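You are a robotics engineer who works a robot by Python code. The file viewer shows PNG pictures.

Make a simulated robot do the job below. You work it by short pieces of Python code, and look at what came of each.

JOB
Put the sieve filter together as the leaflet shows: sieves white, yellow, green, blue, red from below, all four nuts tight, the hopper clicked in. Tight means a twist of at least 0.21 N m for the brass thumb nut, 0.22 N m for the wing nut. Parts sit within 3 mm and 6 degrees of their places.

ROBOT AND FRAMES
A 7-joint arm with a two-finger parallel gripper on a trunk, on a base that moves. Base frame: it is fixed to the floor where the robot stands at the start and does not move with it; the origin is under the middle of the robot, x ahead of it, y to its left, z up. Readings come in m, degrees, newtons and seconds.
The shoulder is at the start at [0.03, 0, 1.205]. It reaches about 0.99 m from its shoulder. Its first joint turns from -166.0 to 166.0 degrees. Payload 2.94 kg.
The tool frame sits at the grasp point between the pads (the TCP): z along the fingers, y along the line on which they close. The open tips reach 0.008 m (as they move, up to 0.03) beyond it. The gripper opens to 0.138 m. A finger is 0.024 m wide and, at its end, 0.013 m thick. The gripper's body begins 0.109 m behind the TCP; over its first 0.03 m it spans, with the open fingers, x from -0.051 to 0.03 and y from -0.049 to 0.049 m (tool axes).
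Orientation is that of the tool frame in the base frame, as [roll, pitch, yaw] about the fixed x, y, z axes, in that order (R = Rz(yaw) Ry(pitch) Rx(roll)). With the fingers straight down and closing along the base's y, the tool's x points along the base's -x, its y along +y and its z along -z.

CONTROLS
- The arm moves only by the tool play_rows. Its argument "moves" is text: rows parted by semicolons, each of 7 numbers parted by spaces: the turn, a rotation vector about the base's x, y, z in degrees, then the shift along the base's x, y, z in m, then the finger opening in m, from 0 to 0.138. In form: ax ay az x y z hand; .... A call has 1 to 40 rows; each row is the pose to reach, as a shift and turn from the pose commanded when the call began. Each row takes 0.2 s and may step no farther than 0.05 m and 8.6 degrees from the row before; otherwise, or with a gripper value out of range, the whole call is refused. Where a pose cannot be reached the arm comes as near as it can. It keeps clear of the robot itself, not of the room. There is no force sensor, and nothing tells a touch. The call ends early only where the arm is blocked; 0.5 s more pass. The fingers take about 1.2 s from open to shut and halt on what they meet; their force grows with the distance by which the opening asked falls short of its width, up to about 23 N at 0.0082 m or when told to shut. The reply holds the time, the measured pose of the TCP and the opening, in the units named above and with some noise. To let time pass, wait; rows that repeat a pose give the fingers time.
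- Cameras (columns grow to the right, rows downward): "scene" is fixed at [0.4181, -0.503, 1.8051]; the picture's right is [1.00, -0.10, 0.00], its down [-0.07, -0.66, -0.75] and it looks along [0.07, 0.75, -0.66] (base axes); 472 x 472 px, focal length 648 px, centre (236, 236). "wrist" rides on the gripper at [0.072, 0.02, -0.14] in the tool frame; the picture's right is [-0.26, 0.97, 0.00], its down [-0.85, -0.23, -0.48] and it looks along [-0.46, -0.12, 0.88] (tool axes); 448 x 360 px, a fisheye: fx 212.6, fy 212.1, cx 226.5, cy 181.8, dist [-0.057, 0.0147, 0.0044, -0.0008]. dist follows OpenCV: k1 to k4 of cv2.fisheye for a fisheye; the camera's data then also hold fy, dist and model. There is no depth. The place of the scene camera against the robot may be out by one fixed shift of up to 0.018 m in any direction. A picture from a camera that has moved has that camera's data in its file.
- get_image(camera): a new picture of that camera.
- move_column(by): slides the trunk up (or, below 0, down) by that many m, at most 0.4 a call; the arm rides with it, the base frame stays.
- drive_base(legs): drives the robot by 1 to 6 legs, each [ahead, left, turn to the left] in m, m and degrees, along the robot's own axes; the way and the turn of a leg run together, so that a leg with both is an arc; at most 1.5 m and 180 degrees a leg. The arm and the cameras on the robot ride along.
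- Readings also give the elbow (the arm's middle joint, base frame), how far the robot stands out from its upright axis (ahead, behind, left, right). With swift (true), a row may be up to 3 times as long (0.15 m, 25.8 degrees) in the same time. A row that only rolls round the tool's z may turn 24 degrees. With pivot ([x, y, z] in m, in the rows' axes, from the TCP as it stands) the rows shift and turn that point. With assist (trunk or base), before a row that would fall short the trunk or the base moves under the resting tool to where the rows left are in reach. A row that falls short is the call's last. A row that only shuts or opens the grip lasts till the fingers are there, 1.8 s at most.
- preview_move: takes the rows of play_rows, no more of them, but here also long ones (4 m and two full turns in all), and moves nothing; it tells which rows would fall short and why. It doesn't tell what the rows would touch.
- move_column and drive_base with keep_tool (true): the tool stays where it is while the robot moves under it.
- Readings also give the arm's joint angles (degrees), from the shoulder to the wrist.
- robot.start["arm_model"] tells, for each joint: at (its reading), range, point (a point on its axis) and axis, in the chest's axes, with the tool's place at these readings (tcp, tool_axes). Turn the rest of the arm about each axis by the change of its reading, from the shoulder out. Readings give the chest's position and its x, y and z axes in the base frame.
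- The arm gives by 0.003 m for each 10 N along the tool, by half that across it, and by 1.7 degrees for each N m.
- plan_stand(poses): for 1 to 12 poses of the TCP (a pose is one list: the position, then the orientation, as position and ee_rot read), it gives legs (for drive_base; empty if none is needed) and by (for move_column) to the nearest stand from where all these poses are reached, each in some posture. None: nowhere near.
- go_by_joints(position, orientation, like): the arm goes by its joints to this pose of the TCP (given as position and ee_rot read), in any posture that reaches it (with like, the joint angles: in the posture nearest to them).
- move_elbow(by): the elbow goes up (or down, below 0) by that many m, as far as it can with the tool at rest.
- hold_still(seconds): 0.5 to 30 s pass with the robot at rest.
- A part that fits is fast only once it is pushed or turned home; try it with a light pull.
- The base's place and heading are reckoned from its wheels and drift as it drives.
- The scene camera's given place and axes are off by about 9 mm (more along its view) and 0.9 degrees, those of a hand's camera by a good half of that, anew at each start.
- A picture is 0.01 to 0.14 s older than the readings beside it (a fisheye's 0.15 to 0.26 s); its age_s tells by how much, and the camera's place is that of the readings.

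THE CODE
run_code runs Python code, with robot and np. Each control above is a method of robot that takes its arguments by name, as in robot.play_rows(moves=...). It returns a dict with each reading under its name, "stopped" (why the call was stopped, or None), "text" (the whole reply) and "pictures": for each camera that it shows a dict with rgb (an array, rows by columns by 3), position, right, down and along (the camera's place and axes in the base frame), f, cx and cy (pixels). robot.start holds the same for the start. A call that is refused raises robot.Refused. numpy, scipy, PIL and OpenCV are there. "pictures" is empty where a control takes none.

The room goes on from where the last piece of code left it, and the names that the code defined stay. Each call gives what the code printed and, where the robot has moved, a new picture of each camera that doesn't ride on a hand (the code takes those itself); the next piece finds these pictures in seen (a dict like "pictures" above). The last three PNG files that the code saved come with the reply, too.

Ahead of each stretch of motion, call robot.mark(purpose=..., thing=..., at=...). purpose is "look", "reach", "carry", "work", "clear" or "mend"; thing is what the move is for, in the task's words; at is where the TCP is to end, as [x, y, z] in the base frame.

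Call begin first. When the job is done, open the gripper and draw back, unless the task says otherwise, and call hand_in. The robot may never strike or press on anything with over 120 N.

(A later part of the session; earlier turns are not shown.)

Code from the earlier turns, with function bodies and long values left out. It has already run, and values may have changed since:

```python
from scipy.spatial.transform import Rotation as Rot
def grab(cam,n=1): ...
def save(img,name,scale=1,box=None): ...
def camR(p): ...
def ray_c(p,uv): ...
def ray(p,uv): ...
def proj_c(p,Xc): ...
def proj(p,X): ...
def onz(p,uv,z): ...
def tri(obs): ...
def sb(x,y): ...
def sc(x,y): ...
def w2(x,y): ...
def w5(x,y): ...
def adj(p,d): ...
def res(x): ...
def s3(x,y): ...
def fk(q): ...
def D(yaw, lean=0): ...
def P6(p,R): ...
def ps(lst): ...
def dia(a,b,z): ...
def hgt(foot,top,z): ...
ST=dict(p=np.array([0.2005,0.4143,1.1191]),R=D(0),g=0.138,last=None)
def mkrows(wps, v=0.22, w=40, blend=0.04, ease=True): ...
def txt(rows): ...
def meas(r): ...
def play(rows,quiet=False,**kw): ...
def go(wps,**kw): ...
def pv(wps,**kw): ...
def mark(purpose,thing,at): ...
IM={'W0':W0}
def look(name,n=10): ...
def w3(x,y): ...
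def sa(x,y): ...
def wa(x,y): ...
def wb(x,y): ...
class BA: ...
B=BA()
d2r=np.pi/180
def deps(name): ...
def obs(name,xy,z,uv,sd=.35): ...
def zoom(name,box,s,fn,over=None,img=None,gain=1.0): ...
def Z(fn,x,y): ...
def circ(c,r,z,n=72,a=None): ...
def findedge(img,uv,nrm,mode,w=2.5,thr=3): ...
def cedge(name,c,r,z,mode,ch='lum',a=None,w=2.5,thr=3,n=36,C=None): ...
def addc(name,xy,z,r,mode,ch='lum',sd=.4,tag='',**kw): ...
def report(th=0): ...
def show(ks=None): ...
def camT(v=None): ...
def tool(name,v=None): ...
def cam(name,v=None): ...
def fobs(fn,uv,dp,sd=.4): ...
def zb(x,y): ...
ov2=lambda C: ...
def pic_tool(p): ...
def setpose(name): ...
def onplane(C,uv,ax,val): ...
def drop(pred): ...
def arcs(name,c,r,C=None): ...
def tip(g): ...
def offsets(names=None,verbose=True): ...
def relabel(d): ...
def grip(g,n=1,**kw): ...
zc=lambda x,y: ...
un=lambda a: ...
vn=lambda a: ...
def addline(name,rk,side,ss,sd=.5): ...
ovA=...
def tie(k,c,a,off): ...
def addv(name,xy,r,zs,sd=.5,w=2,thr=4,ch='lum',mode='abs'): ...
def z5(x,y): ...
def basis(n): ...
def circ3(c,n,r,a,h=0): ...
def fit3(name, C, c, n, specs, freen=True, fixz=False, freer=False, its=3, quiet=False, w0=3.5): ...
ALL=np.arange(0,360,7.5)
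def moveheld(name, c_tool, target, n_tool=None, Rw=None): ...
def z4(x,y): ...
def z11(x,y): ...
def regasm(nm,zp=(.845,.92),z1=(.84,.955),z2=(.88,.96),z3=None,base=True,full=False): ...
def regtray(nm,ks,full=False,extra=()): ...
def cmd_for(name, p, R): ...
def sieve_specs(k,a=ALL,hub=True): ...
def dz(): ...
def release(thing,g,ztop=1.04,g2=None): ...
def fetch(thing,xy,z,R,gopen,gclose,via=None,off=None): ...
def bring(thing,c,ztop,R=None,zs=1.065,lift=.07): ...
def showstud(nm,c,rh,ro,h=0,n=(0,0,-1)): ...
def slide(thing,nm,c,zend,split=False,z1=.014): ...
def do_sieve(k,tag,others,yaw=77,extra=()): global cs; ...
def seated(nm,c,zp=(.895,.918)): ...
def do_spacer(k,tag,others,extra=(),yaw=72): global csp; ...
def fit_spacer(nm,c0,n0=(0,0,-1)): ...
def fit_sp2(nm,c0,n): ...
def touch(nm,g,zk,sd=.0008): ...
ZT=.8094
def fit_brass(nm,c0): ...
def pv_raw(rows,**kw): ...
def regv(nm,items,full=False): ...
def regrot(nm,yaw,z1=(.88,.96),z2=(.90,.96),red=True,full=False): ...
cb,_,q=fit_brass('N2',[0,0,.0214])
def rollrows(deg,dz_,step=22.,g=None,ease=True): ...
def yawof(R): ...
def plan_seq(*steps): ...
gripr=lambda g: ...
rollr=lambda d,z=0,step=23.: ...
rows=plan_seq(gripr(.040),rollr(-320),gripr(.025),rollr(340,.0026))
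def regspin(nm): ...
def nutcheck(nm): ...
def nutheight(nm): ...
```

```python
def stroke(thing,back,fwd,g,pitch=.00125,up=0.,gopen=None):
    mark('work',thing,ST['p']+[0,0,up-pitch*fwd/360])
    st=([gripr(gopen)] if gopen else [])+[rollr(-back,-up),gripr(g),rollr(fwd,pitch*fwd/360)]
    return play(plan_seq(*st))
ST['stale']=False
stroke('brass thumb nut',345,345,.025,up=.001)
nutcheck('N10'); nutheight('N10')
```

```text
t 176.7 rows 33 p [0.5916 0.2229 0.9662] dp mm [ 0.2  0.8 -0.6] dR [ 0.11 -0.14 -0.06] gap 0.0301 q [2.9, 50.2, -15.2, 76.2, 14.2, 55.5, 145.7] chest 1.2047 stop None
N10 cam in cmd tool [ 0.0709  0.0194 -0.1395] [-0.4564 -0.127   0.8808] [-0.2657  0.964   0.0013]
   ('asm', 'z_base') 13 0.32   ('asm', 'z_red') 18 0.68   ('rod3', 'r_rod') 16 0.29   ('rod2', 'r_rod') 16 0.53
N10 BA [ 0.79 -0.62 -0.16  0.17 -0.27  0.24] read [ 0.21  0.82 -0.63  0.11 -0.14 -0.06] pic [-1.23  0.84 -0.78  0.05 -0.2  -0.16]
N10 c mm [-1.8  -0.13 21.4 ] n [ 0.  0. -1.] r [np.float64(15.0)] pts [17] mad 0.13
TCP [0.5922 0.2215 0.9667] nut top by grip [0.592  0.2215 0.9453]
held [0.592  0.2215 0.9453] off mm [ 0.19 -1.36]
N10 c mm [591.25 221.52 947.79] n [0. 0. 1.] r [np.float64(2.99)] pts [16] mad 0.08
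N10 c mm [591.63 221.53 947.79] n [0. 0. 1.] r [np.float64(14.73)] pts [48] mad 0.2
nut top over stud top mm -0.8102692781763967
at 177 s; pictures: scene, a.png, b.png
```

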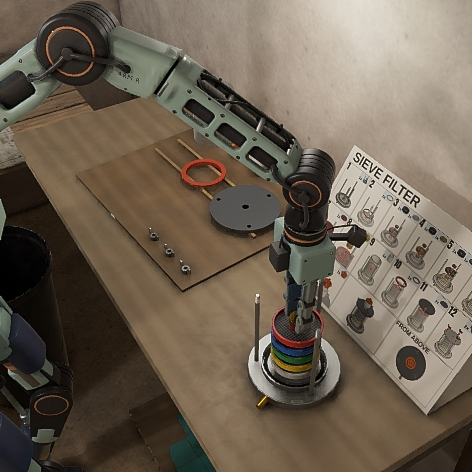

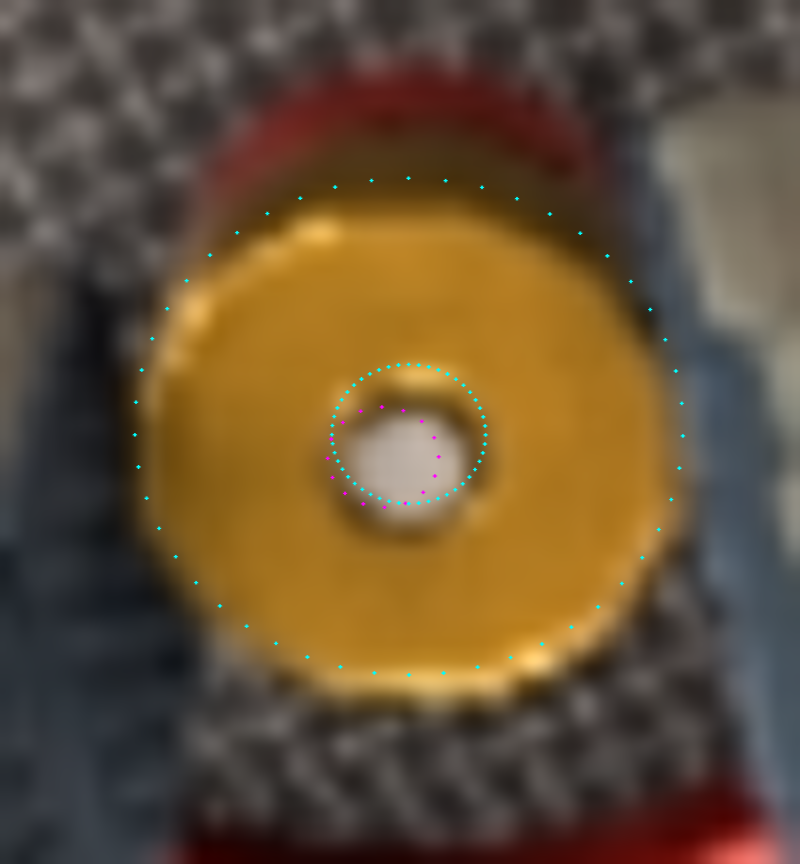

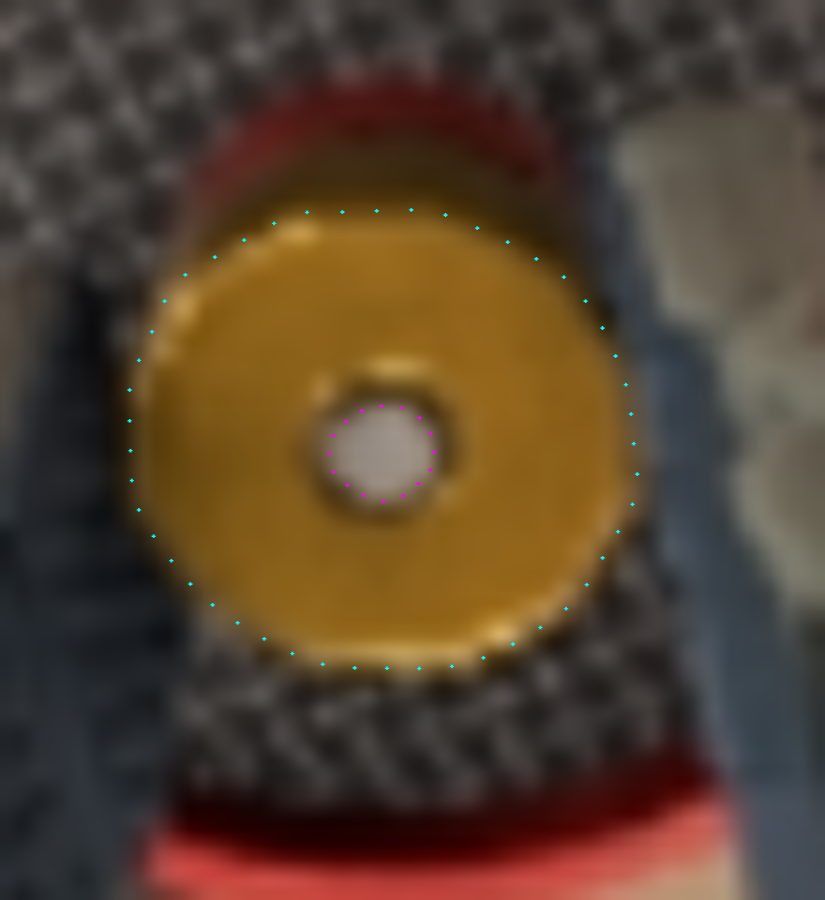

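```python
stroke('brass thumb nut',345,345,.025,up=.0005,gopen=.040)
nutcheck('N11'); nutheight('N11')
```

```text
t 184.8 rows 34 p [0.5915 0.2229 0.966 ] dp mm [ 0.1  0.8 -0.1] dR [ 0.03 -0.26 -0.06] gap 0.0294 q [2.6, 50.3, -15.6, 76.3, 14.6, 55.3, 145.5] chest 1.2052 stop None
N11 cam in cmd tool [ 0.0712  0.0191 -0.1409] [-0.4557 -0.1249  0.8814] [-0.2655  0.9641 -0.0006]
   ('asm', 'z_base') 14 0.25   ('asm', 'z_red') 18 0.18   ('rod3', 'r_rod') 16 0.10   ('rod2', 'r_rod') 16 0.18
N11 BA [ 0.62  0.71  0.22  0.04 -0.23 -0.08] read [ 0.11  0.82 -0.14  0.03 -0.26 -0.06] pic [-0.85  0.95  0.52 -0.06 -0.28 -0.15]
N11 c mm [-1.34 -0.17 21.4 ] n [ 0.  0. -1.] r [np.float64(15.0)] pts [17] mad 0.1
TCP [0.592  0.2228 0.9664] nut top by grip [0.5918 0.2228 0.945 ]
held [0.5918 0.2228 0.945 ] off mm [ 0.   -0.08]
N11 c mm [591.1  222.94 947.79] n [0. 0. 1.] r [np.float64(3.05)] pts [16] mad 0.09
N11 c mm [591.97 222.8  947.79] n [0. 0. 1.] r [np.float64(14.66)] pts [48] mad 0.16
nut top over stud top mm -1.8600659635025627
at 185 s; pictures: scene, a.png, b.png
```

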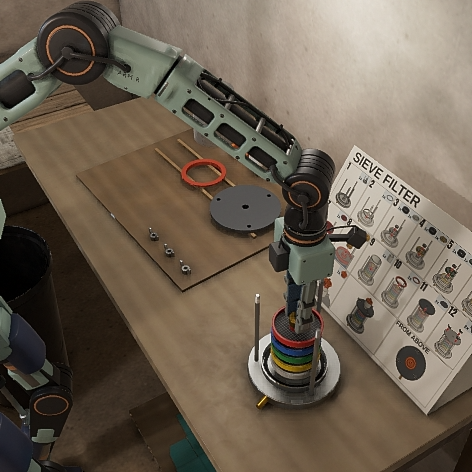

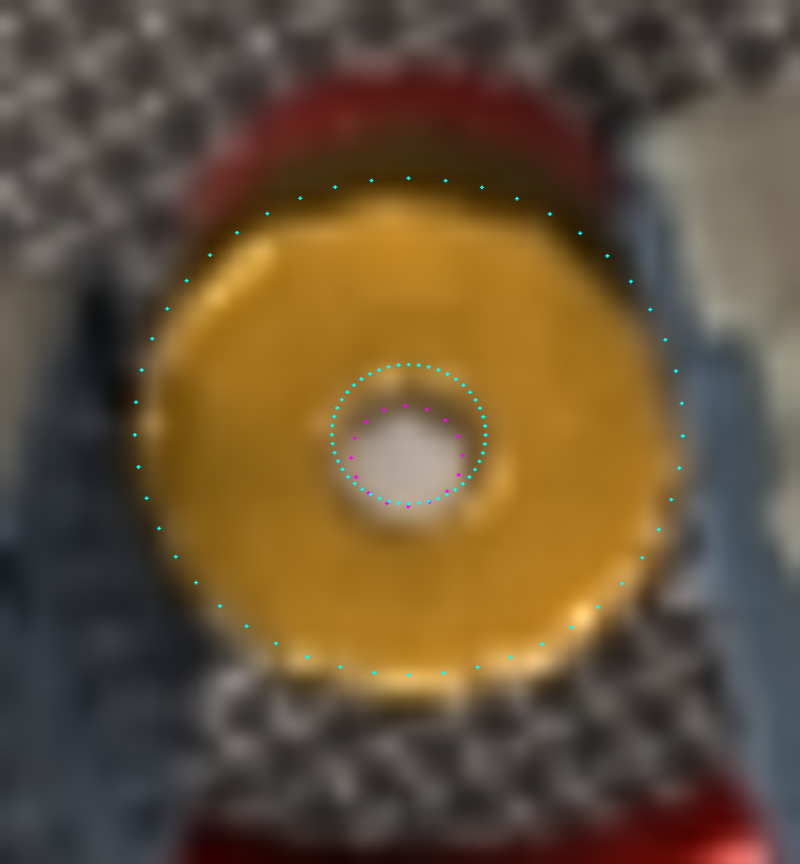

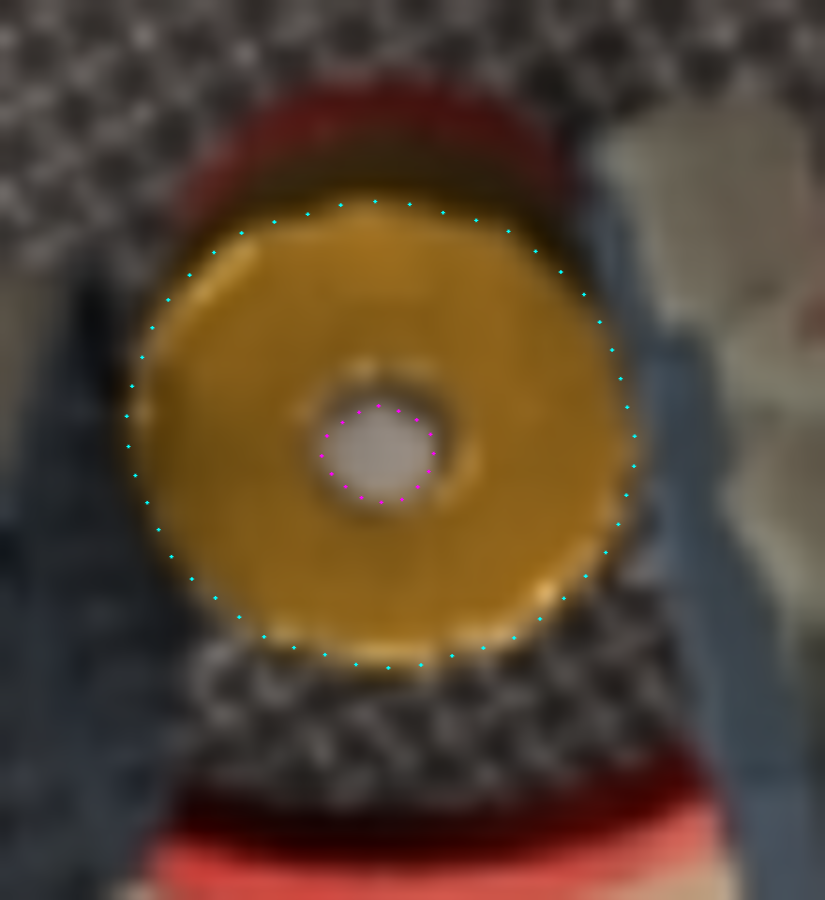

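```python
stroke('brass thumb nut',330,330,.025,up=.0003,gopen=.040)
nutcheck('N12'); nutheight('N12')
```

```text
t 192.8 rows 34 p [0.5904 0.2219 0.9661] dp mm [-1.  -0.2  0.8] dR [-0.04  0.03 -0.46] gap 0.0294 q [2.7, 50.6, -15.5, 75.8, 14.3, 55.8, 146.2] chest 1.2052 stop None
N12 cam in cmd tool [ 0.0726  0.0193 -0.14  ] [-0.4603 -0.1285  0.8785] [-0.271   0.9626 -0.0012]
   ('asm', 'z_base') 14 0.26   ('asm', 'z_red') 18 0.18   ('rod3', 'r_rod') 16 0.10   ('rod2', 'r_rod') 16 0.22
N12 BA [ 0.66  0.27  0.73  0.05 -0.05 -0.33] read [-0.98 -0.18  0.81 -0.04  0.03 -0.46] pic [-0.29  1.42  0.12 -0.08  0.07 -0.48]
N12 c mm [-1.38 -0.14 21.4 ] n [ 0.  0. -1.] r [np.float64(15.0)] pts [17] mad 0.11
TCP [0.592  0.2223 0.966 ] nut top by grip [0.5918 0.2223 0.9446]
held [0.5918 0.2223 0.9446] off mm [-0.03 -0.51]
N12 c mm [591.12 222.4  947.79] n [0. 0. 1.] r [np.float64(3.0)] pts [16] mad 0.06
N12 c mm [592.07 222.36 947.79] n [0. 0. 1.] r [np.float64(14.64)] pts [48] mad 0.19
nut top over stud top mm -2.02093023133203
at 193 s; pictures: scene, a.png, b.png
```

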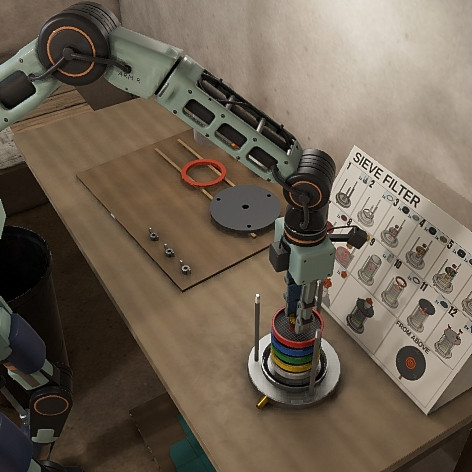

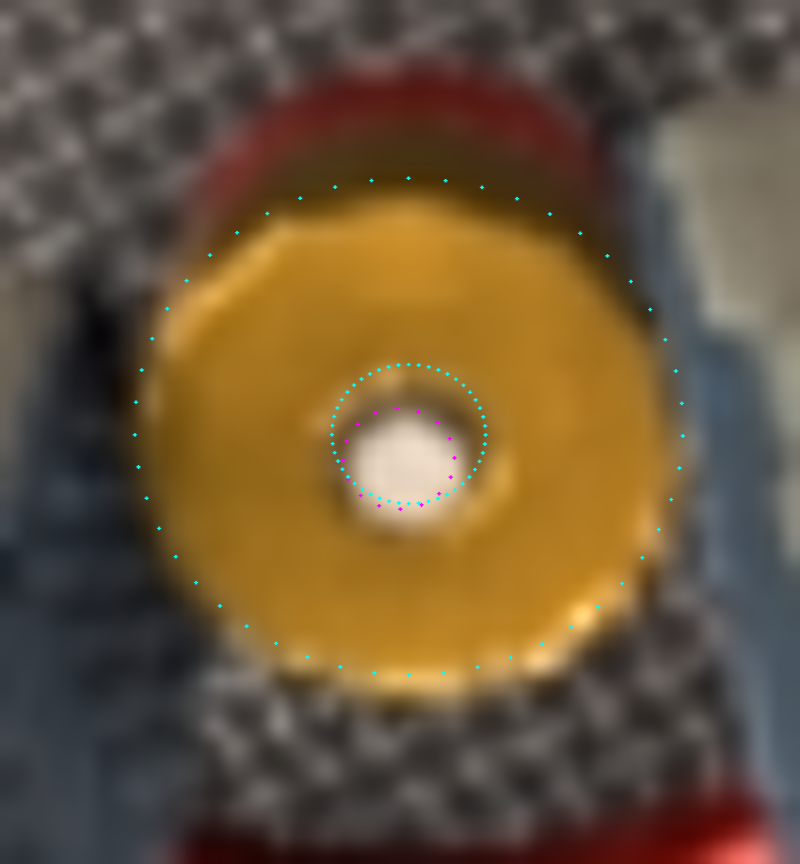

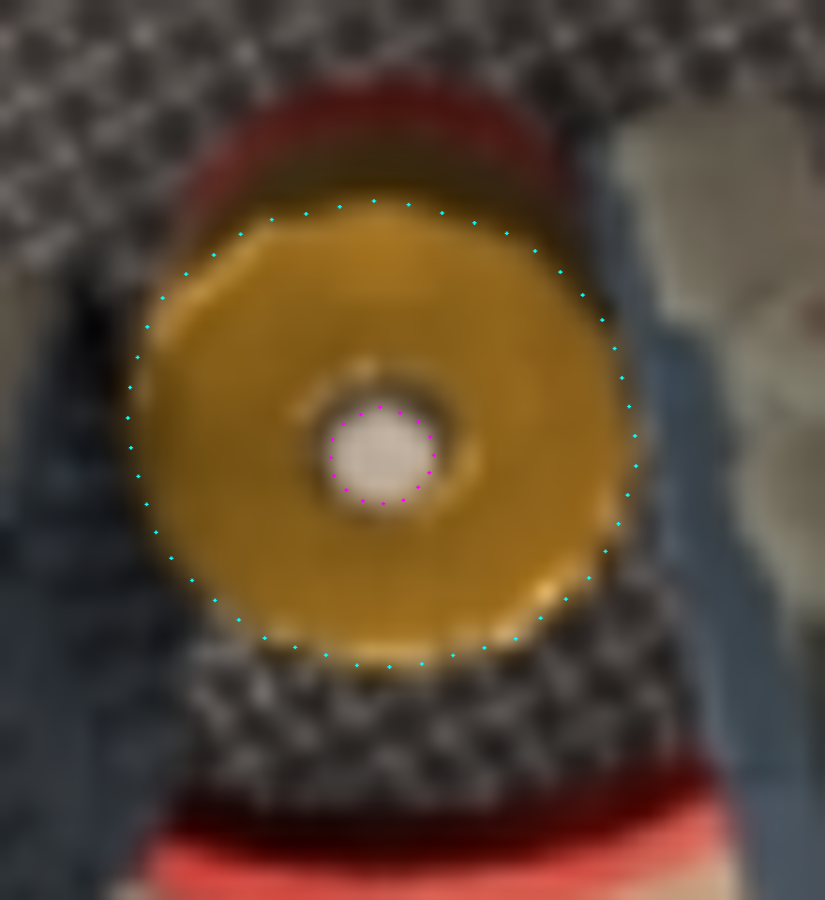

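```python
def yawerr():
    p=robot.get_image(camera='wrist')['pictures']['wrist']; a,Ra=meas(ST['last']); b,Rb=pic_tool(p)
    return np.round([np.degrees((R*ST['R'].inv()).as_rotvec())[2] for R in(Ra,Rb)],2)
def facet(nm):
    C=cam(nm); a=np.arange(0,360,3.); q,k,d=cedge(nm,B.v['asm'],.0147,.946,'fall','yel',a=a,w=2.5); P=onz(C,q,.946)[:,:2]; P-=P.mean(0); th=np.arctan2(P[:,1],P[:,0]); r_=np.hypot(*P.T)
    M=np.c_[np.ones(len(th)),np.cos(th),np.sin(th),np.cos(2*th),np.sin(2*th),np.cos(12*th),np.sin(12*th)]; s=np.linalg.lstsq(M,r_,rcond=None)[0]
    return round(np.degrees(np.arctan2(s[6],s[5]))/12%30,1),round(np.hypot(s[5],s[6])*1e3,2)
print([(n,facet(n)) for n in('N8','N9','N10','N11','N12')])
mark('work','brass thumb nut',ST['p']); print(yawerr())
play(plan_seq(gripr(.0235),lambda:rollrows(6,0,2.,ease=False))); print(yawerr()); nutcheck('N13'); print(facet('N13'))
```

```text
[('N8', (np.float64(29.7), np.float64(0.07))), ('N9', (np.float64(28.7), np.float64(0.07))), ('N10', (np.float64(16.1), np.float64(0.11))), ('N11', (np.float64(0.1), np.float64(0.11))), ('N12', (np.float64(26.9), np.float64(0.11)))]
[-0.46 -0.48]
t 194.0 rows 4 p [0.592  0.2233 0.9669] dp mm [0.6 1.2 1.6] dR [-0.   -0.07  0.34] gap 0.0295 q [2.0, 50.6, -16.6, 76.0, 15.5, 55.7, 150.5] chest 1.2057 stop None
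[0.34 0.43]
N13 cam in cmd tool [ 0.0726  0.0175 -0.1405] [-0.46   -0.1228  0.8794] [-0.2557  0.9667  0.0013]
   ('asm', 'z_base') 13 0.23   ('asm', 'z_red') 18 0.18   ('rod3', 'r_rod') 16 0.14   ('rod2', 'r_rod') 14 0.09
N13 BA [ 1.6   0.92  0.92  0.   -0.01  0.4 ] read [ 0.62  1.22  1.61 -0.   -0.07  0.34] pic [-0.19  2.31  0.46  0.05 -0.05  0.43]
N13 c mm [-2.38  0.04 21.4 ] n [ 0.  0. -1.] r [np.float64(15.0)] pts [17] mad 0.1
TCP [0.593  0.223  0.9662] nut top by grip [0.5927 0.223  0.9448]
held [0.5927 0.223  0.9448] off mm [0.89 0.14]
(np.float64(26.6), np.float64(0.13))
at 194 s; pictures: scene, a.png
```

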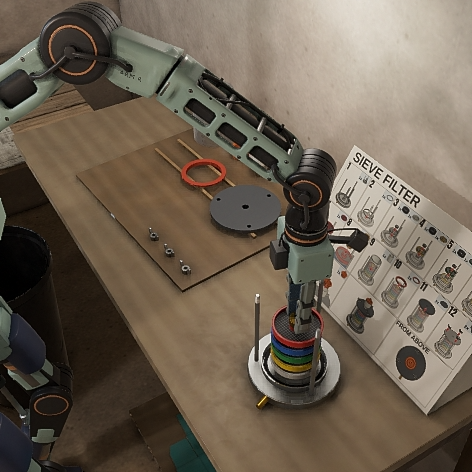

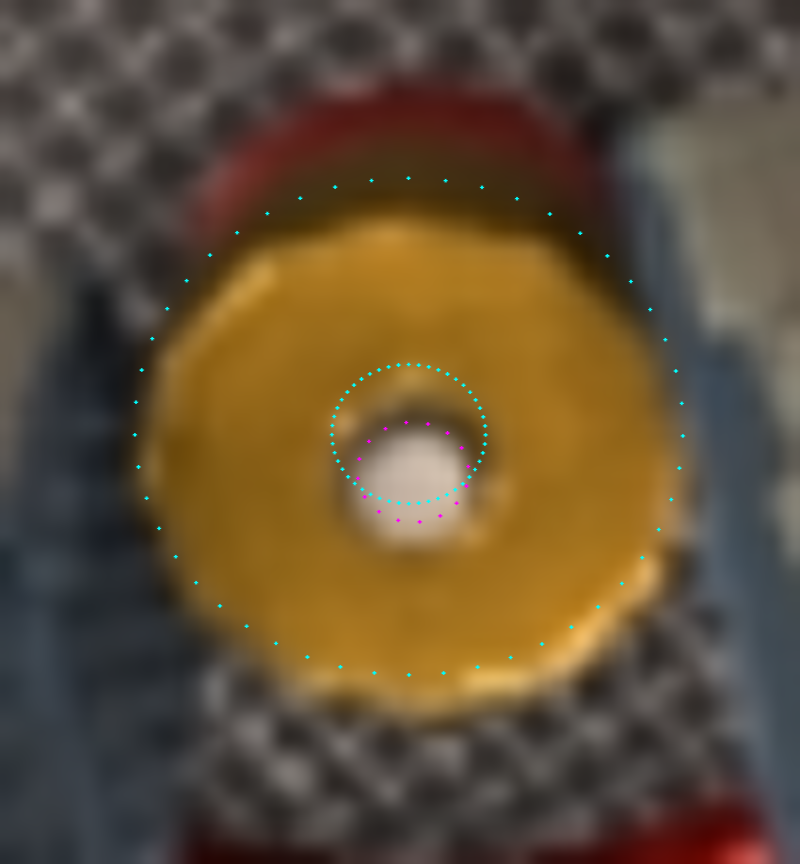

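```python
release('brass thumb nut',.042,ztop=1.045,g2=.06); print(yawerr())
CS=cam('S0'); F=onz(CS,sb(866,395),ZT)[0]; print(F)
B.var('tube',F[:2]); B.var('r_tube',.055); B.var('z_tube',.952)
def ovT(C): v=B.v; return [proj(C,circ(v['tube'],v['r_tube'][0],ZT)),(proj(C,circ(v['tube'],v['r_tube'][0],v['z_tube'])),(255,255,0))]
zoom('S0',(180,70,250,155),12,'a.png',ovT(CS),gain=1.3); zoom('B',(370,95,448,185),11,'b.png',ovT(cam('B')),gain=1.3); zoom('E',(130,165,260,300),8,'c.png',ovT(cam('E')),gain=1.3)
```

```text
t 196.1 rows 5 p [0.5926 0.223  1.0457] dp mm [1.2 0.9 0.7] dR [ 0.01 -0.16 -0.46] gap 0.0596 q [2.1, 44.5, -16.9, 73.0, 13.0, 64.4, 152.8] chest 1.2047 stop None
[-0.46 -0.27]
[0.5093 1.0021 0.8094]
at 196 s; pictures: scene, a.png, b.png, c.png
```

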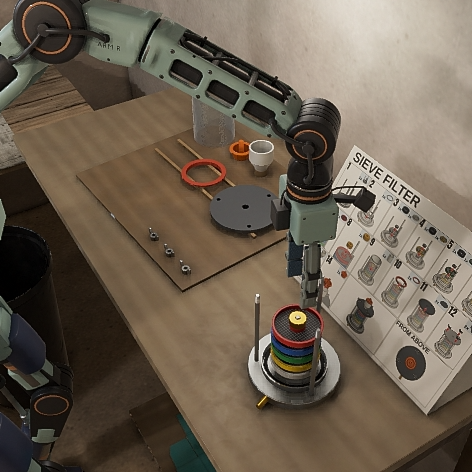

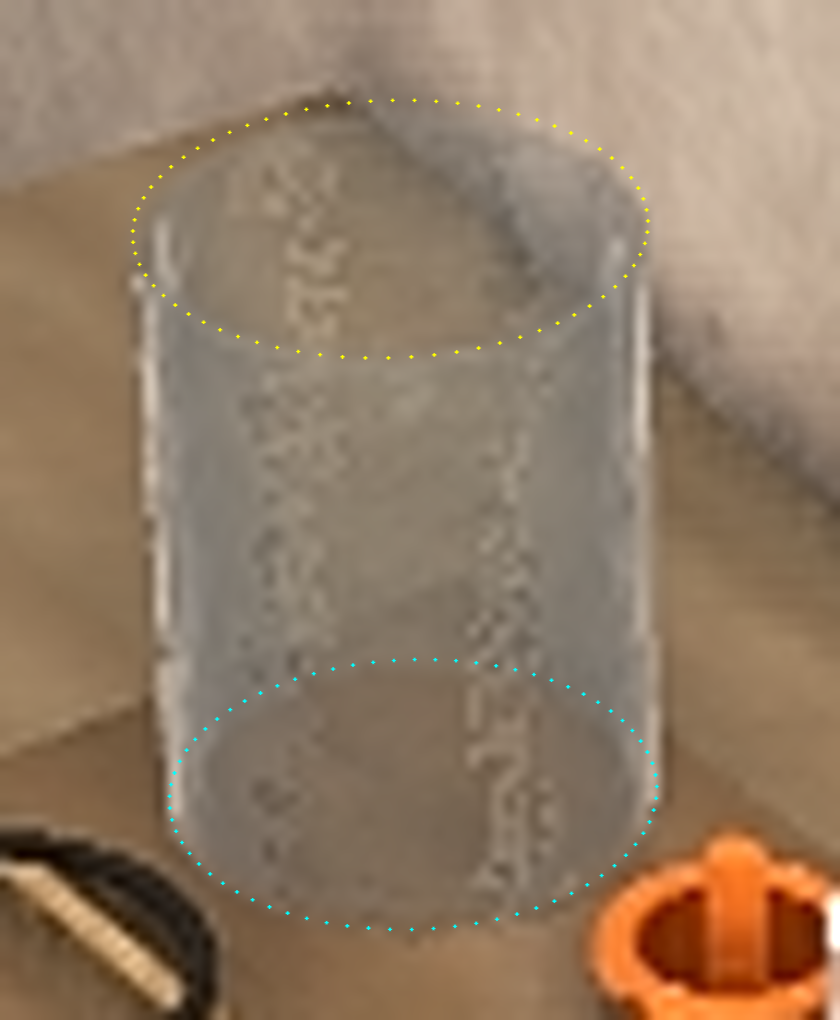

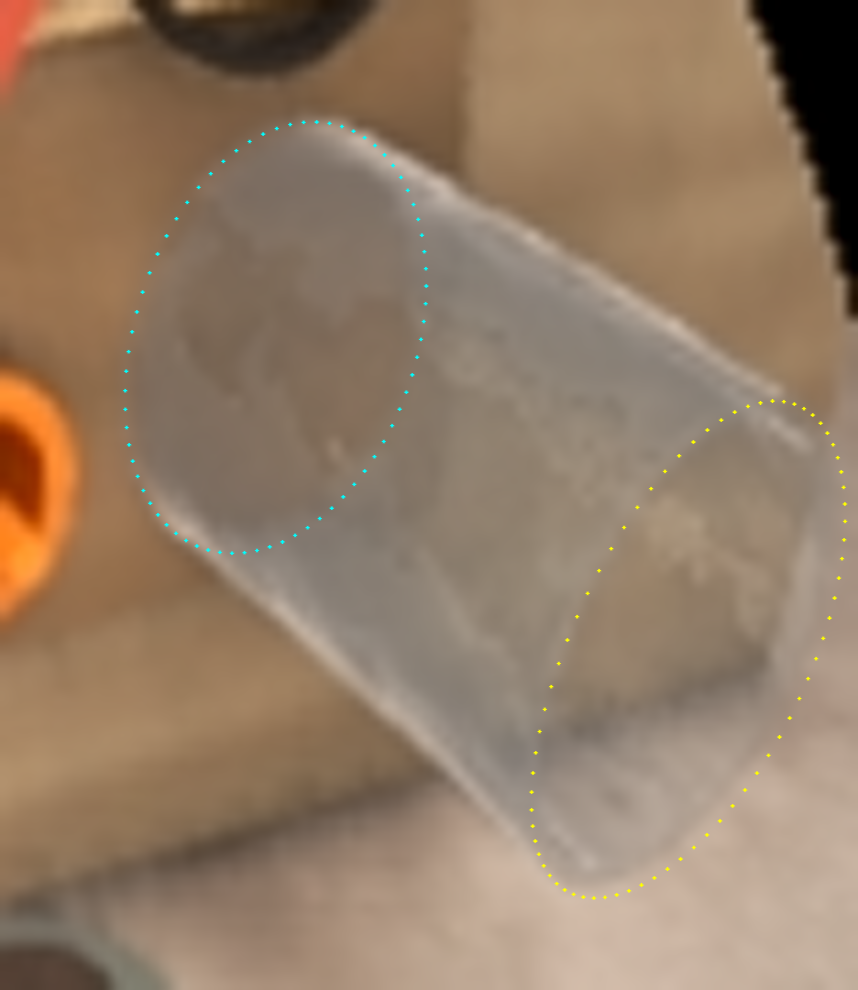

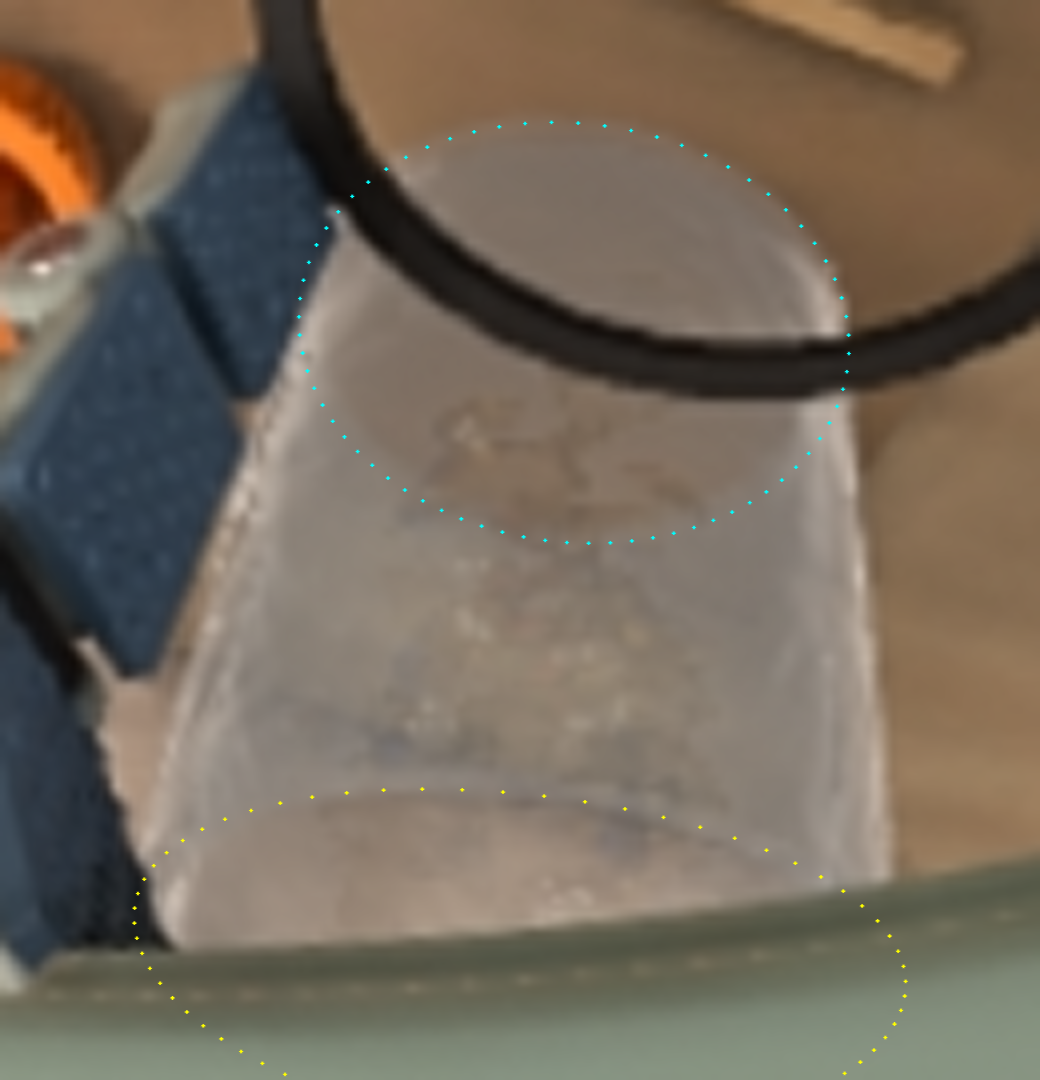

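```python
B.v['z_tube'][:]=.9494
Rt=D(53,35); Gt=np.r_[B.v['tube'],.929]; pre=Gt-Rt.apply([0,0,.085])
wp=[([.52,.42,1.07],D(-100),.09),([.44,.66,1.07],D(-25,8),.12),([.43,.86,1.06],D(40,28),.134),(pre,Rt,.134)]
if pv(wp+[(Gt,Rt)],blend=.07,w=42):
    mark('reach','tube',pre); go(wp,blend=.07,w=42)
    look('U1'); setpose('U1'); deps('U1'); C=cam('U1'); v=B.v
    zoom('U1',(0,0,448,300),3,'a.png',ovT(C)+[proj(C,circ(v['gasket'],v['r_ga'][0],v['z_ga'])),proj(C,circ(v['hop'],v['r_hop'][0],v['z_hop'],36))],gain=1.2)
```

```text
32 would fall short: row 23 (row 23: joint 7 at its end (1 is at the shoulder); short by 0.013 m and 182.0 degrees; another posture of the arm reaches the last pose; with assist the robot looks for a place from which the rows are in reach)
at 196 s; pictures: scene
```

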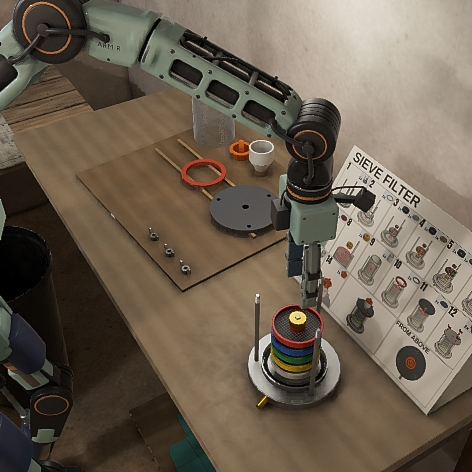

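```python
def txt(rows):
    out=[]; prev=np.zeros(3)
    for p,R,g in rows:
        rv=np.degrees((R*ST['R'].inv()).as_rotvec()); a=np.linalg.norm(rv)
        if a>1e-3:
            alt=rv*(a-360)/a
            if np.linalg.norm(alt-prev)<np.linalg.norm(rv-prev): rv=alt
        prev=rv; out.append(' '.join('%.5f'%v for v in list(rv)+list(p-ST['p'])+[min(max(g,0),.138)]))
    return '; '.join(out)
if pv(wp+[(Gt,Rt)],blend=.07,w=42):
    mark('reach','tube',pre); go(wp,blend=.07,w=42)
    look('U1'); setpose('U1'); deps('U1'); C=cam('U1'); v=B.v
    zoom('U1',(0,0,448,300),3,'a.png',ovT(C)+[proj(C,circ(v['gasket'],v['r_ga'][0],v['z_ga'])),proj(C,circ(v['hop'],v['r_hop'][0],v['z_hop'],36))],gain=1.2)
```

```text
32 every row is in reach
t 202.7 rows 30 p [0.4781 0.9618 0.9989] dp mm [-1.8 -1.3  0.3] dR [ 0.11 -0.19 -0.06] gap 0.1341 q [-36.5, 57.3, 28.5, 69.9, -47.3, 26.6, 29.9] chest 1.2046 stop None
U1 cam in cmd tool [ 0.0743  0.0212 -0.1404] [-0.4595 -0.1241  0.8795] [-0.2613  0.9653 -0.0003]
at 203 s; pictures: scene, a.png
```

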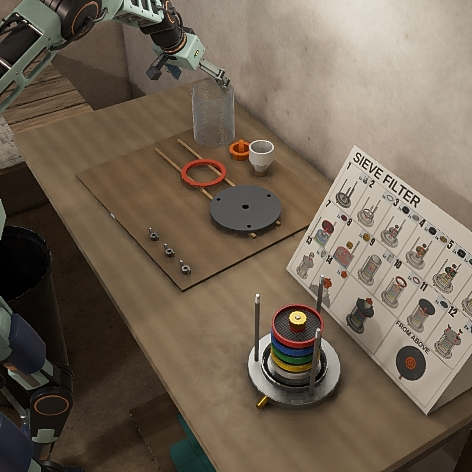

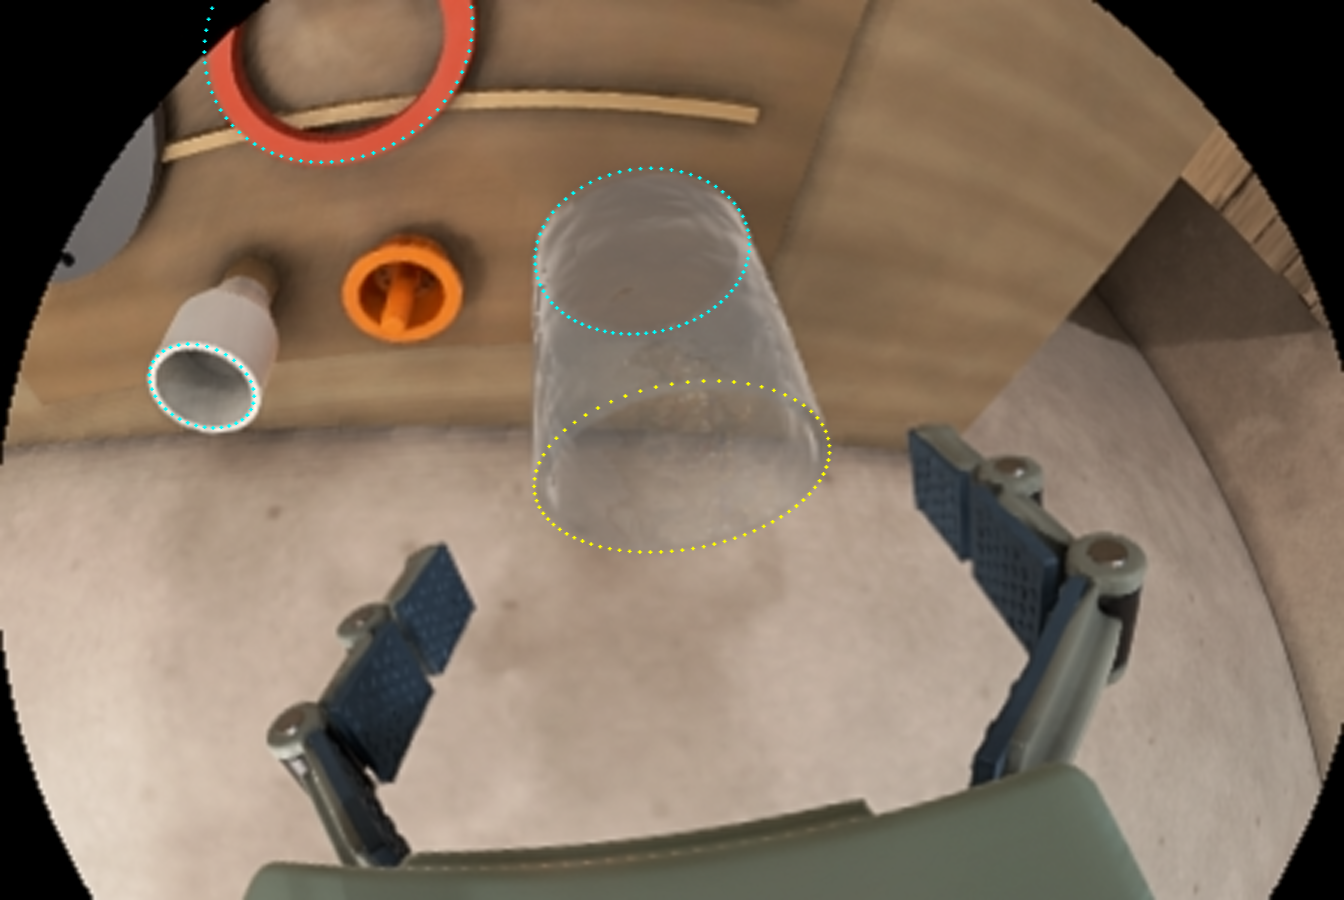

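```python
B.var('z_tb',ZT,.0004)
for it in range(2):
    addc('U1','gasket','z_ga','r_ga','fall','red',sd=.8,a=np.arange(-20,150,8),w=2); addc('U1','hop','z_hop','r_hop','ridge','b',sd=.6,n=24,w=2.5)
    for nm in('U1','C','B'):
        far,near=arcs(nm,B.v['tube'],.055); addc(nm,'tube','z_tb','r_tube','rise','warm',sd=.6,a=near,w=2,thr=2)
    addv('U1','tube','r_tube',np.linspace(.83,.90,8),ch='warm',mode='rise',thr=2); addv('B','tube','r_tube',np.linspace(.82,.89,8),ch='warm',mode='rise',thr=2); addv('C','tube','r_tube',np.linspace(.83,.88,5),ch='warm',mode='rise',thr=2)
    B.solve(['tube','r_tube','z_tb','n_U1'])
show(['tube','r_tube','z_tb']); offsets(['U1'])
Gt=np.r_[B.v['tube'],.929]; pp,RR=cmd_for('U1',Gt,Rt); mark('reach','tube',pp); go([(pp-Rt.apply([0,0,.015]),RR,.128,.12),(pp,RR,.126,.05)],blend=0); grip(.100)
look('U2'); setpose('U2'); deps('U2')
for it in range(2):
    addc('U2','gasket','z_ga','r_ga','fall','red',sd=.8,a=np.arange(20,110,8),w=2.5); addc('U2','hop','z_hop','r_hop','ridge','b',sd=.6,n=24,w=2.5); B.solve(['n_U2'])
offsets(['U2']); C=cam('U2'); zoom('U2',(0,0,448,300),3,'a.png',ovT(C),gain=1.3)
```

```text
tube [0.5091 1.0006] [0.2 0.3]
r_tube [0.055] [0.2]
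z_tb [0.8101] [0.3]
U1 BA [-1.91 -1.99 -0.74 -0.07 -0.02 -0.08] read [-1.84 -1.35  0.27  0.11 -0.19 -0.06] pic [-1.96 -0.67 -0.82 -0.05  0.01  0.11]
t 204.2 rows 6 p [0.511  1.0037 0.9297] dp mm [-0.   1.2 -0. ] dR [-0.31  0.16 -0.08] gap 0.1262 q [-40.3, 74.0, 30.5, 47.8, -45.9, 31.2, 21.2] chest 1.2046 stop None
t 205.0 rows 1 p [0.5117 1.003  0.9284] dp mm [ 0.7  0.5 -1.3] dR [ 0.32 -0.01 -0.2 ] gap 0.1094 q [-40.0, 73.6, 30.4, 48.7, -46.0, 30.2, 21.7] chest 1.2046 stop None
U2 cam in cmd tool [ 0.0725  0.0206 -0.1382] [-0.462  -0.1219  0.8785] [-0.2635  0.9646 -0.0047]
U2 BA [ 0.34  0.68 -1.18  0.27  0.03 -0.1 ] read [ 0.7   0.45 -1.34  0.32 -0.01 -0.2 ] pic [ 0.08  1.55 -1.19  0.25  0.1   0.12]
at 205 s; pictures: scene, a.png
```

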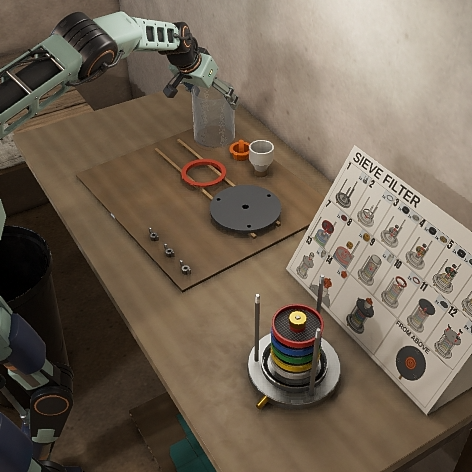

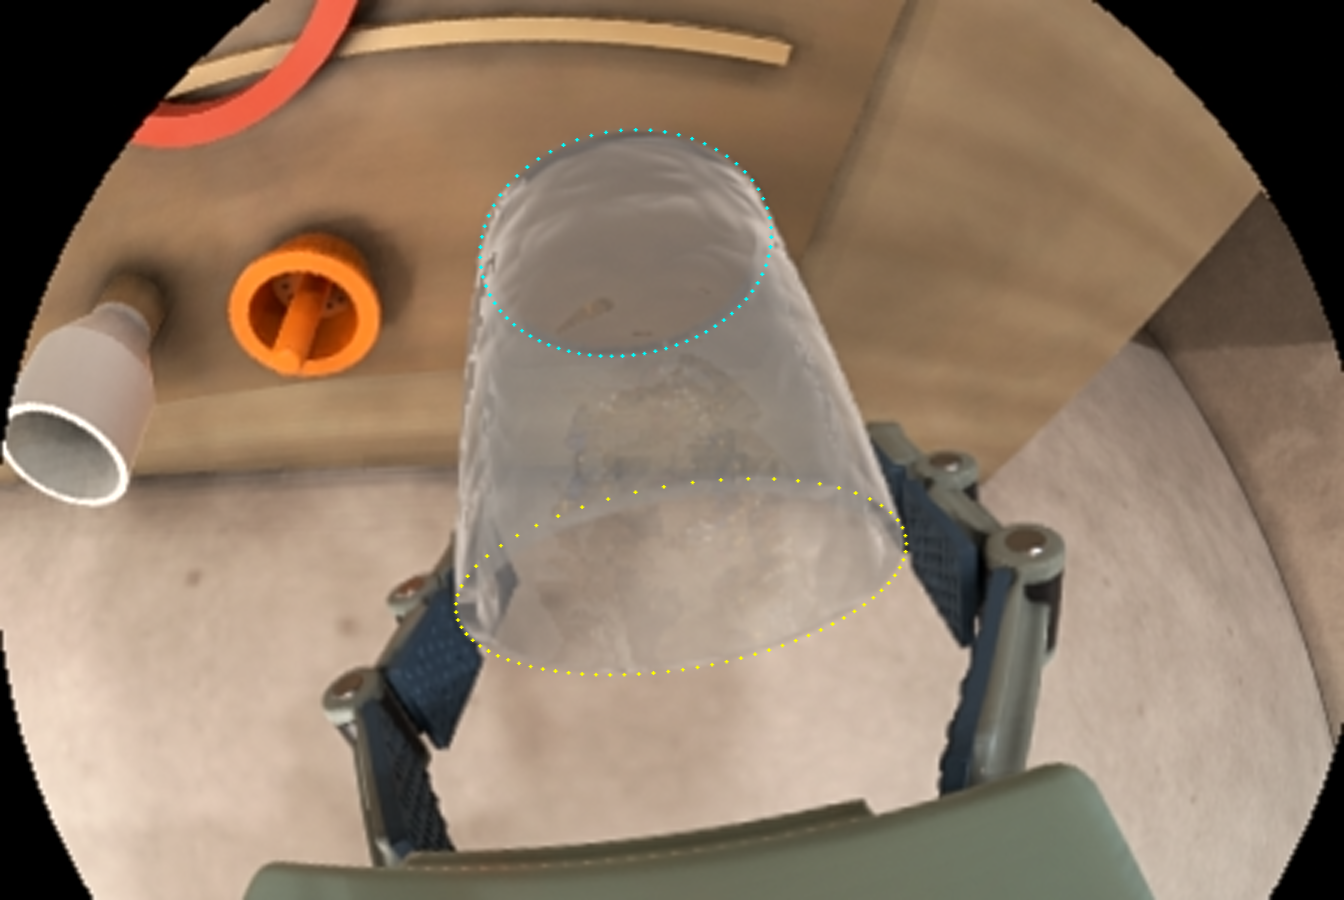

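```python
t,R=tool('U2'); ct=R.T@(np.r_[B.v['tube'],ZT]-t); nt=R.T@[0,0,1.]; print(ct,nt)
def upright(n_tool,yaw,lean):
    R=D(yaw,lean); n=R.apply(n_tool); ax=np.cross(n,[0,0,1.]); return Rot.from_rotvec(ax)*R
Rt2=upright(nt,-14.5,35); hov=np.r_[B.v['asm'],1.008]-Rt2.apply(ct); a=ST['p']
wp=[(a+[-.004,-.006,.11],None,None,.12),([.47,.78,1.12],D(42,35),None),([.54,.40,1.14],D(2,35),None),(hov+[0,0,.01],Rt2,None,.15),(hov,Rt2,None,.05)]
if pv(wp+[(hov-[0,0,.19],Rt2)],blend=[.05,.1,.08,0,0]):
    mark('carry','tube',hov); go(wp,blend=[.05,.1,.08,0],v=.21)
    look('U3'); setpose('U3'); deps('U3'); C=cam('U3'); v=B.v
    ovTT=lambda:[(proj(camT(),circ3(ct,nt,.055,ALL)),(0,255,0)),(proj(camT(),circ3(ct,nt,.055,ALL,.14)),(0,255,0))]
    zoom('U3',(60,0,400,280),4,'a.png',ovA(C)+ovTT(),gain=1.2)
```

```text
[ 0.0716 -0.0003  0.0953] [-0.577   0.0042 -0.8167]
31 every row is in reach
t 211.0 rows 28 p [0.5951 0.2237 1.1267] dp mm [-0.1  1.9 -0.5] dR [ 0.04  0.13 -0.43] gap 0.1094 q [24.1, 19.4, 15.7, 108.5, -23.0, 19.0, 23.8] chest 1.2047 stop None
U3 cam in cmd tool [ 0.0729  0.023  -0.1408] [-0.4571 -0.1281  0.8801] [-0.2673  0.9636  0.0015]
at 211 s; pictures: scene, a.png
```

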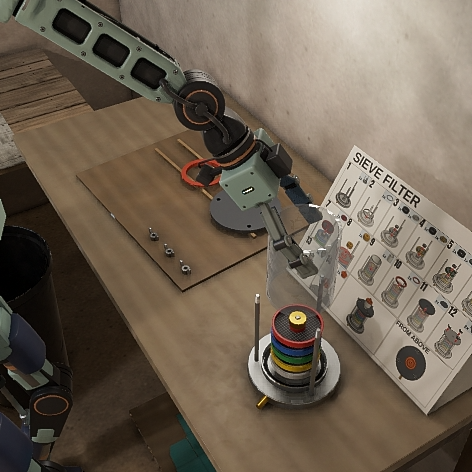

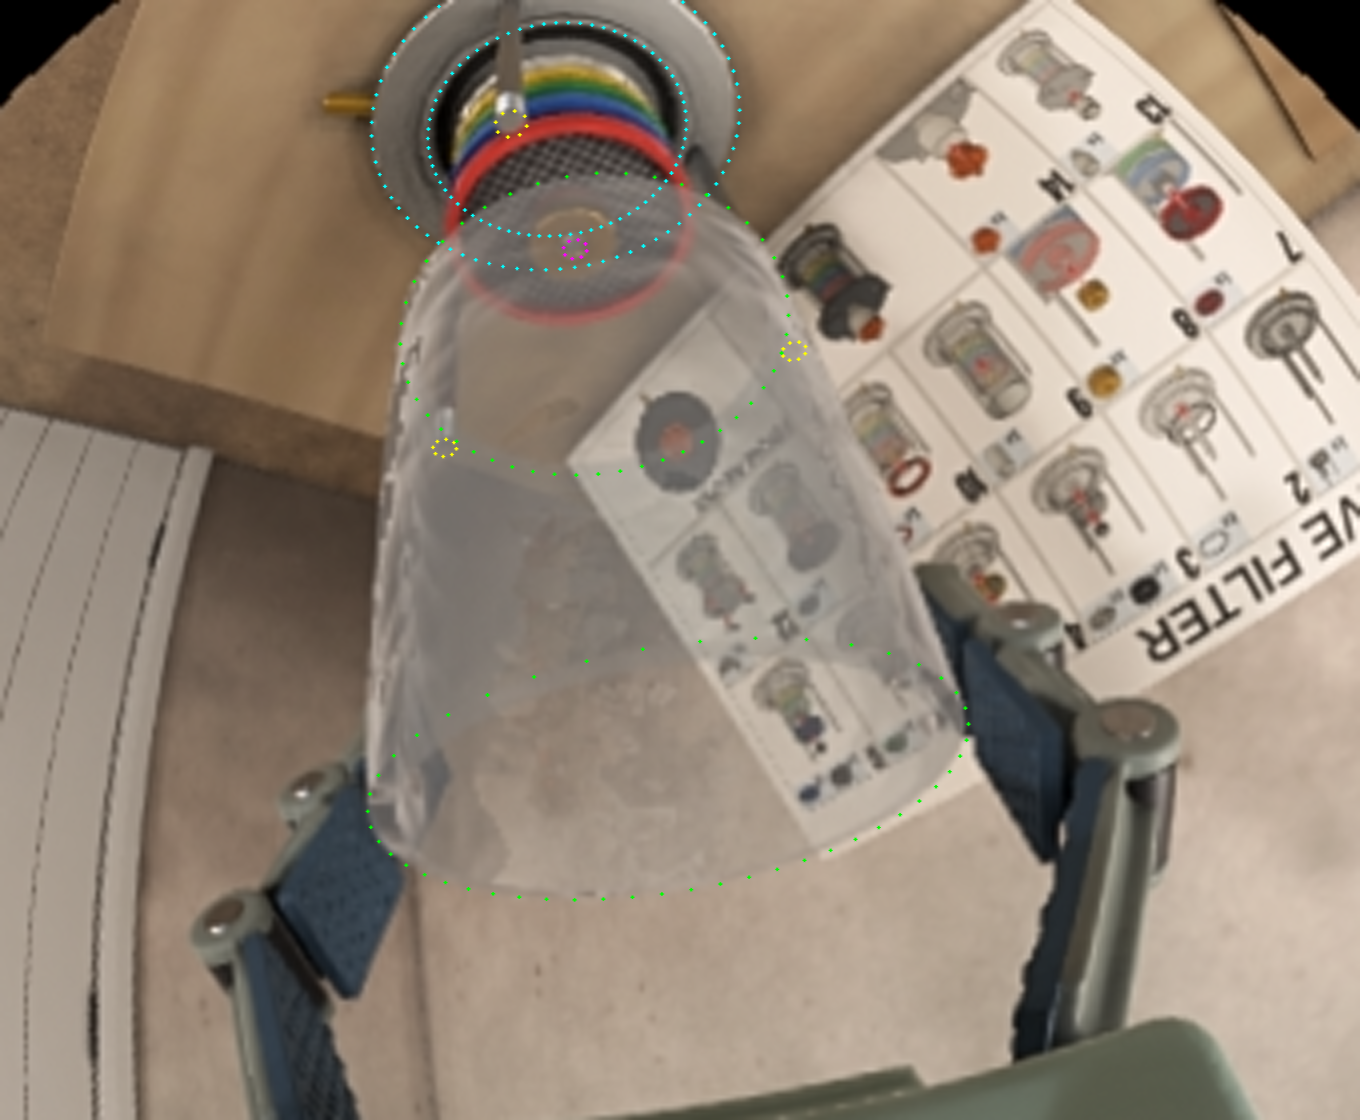

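```python
regv('U3',[lambda it:addc('U3','asm','z_base','r_base','rise','warm',sd=.7,a=np.r_[60:130:6,225:270:6],w=2.5,thr=3),lambda it:addv('U3','rod1','r_rod',np.linspace(.84,.95,8)),lambda it:addc('U3','asm','z_red','r_ri','rise','red',sd=.6,a=np.r_[110:225:8.],w=2.5)])
t,R=tool('U3'); print(t+R@ct,R@nt)
pp,RR=moveheld('U3',ct,np.r_[B.v['asm'],.838],nt)
mark('carry','tube',pp); go([(pp+[0,0,.15],RR,None,.06),(pp+[0,0,.085],RR,None,.08),(pp+[0,0,.012],RR,None,.1),(pp,RR,None,.04)],blend=0)
look('U4')
regv('U4',[lambda it:addc('U4','asm','z_base','r_base','rise','warm',sd=.7,a=np.r_[85:250:6],w=2.5,thr=3),lambda it:addv('U4','rod1','r_rod',np.linspace(.83,.97,10),w=3)])
t,R=tool('U4'); print(t+R@ct,R@nt,B.v['asm']); C=cam('U4')
zoom('U4',(130,10,310,150),7,'a.png',[proj(C,circ(B.v['asm'],.0594,B.v['z_wall']))]+ovTT(),gain=1.3)
IM['S1']=grab('scene',6); IM['S1']['stand']=1; zoom('S1',(240,265,350,420),7,'b.png',[proj(cam('S1'),circ3(t+R@ct,R@nt,.055,ALL))],gain=1.1)
```

```text
('asm', 'z_base') 15 0.25   ('rod1', 'r_rod') 12 0.35   ('asm', 'z_red') 15 0.26
U3 BA [-0.55  2.77 -0.63  0.15  0.14 -0.42] read [-0.05  1.91 -0.46  0.04  0.13 -0.43] pic [-0.48  2.49  0.04  0.16  0.11 -0.23]
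[0.591  0.2259 1.0074] [ 0.0024 -0.0026  1.    ]
t 213.6 rows 12 p [0.5958 0.2197 0.9568] dp mm [ 0.1  0.7 -1. ] dR [ 0.27  0.25 -0.27] gap 0.1094 q [3.4, 38.2, -9.8, 113.1, -26.4, -6.7, 33.1] chest 1.2047 stop None
U4 cam in cmd tool [ 0.0735  0.0212 -0.1395] [-0.4545 -0.1279  0.8815] [-0.2678  0.9635  0.0018]
   ('asm', 'z_base') 23 0.29   ('rod1', 'r_rod') 12 0.07
U4 BA [ 0.11  1.22 -1.09  0.25  0.24 -0.34] read [ 0.1   0.71 -0.99  0.27  0.25 -0.27] pic [-0.85  0.79 -1.85  0.24  0.26 -0.23]
[0.5923 0.2215 0.8375] [ 0.0019 -0.0017  1.    ] [0.5918 0.2228]
at 214 s; pictures: scene, a.png, b.png
```

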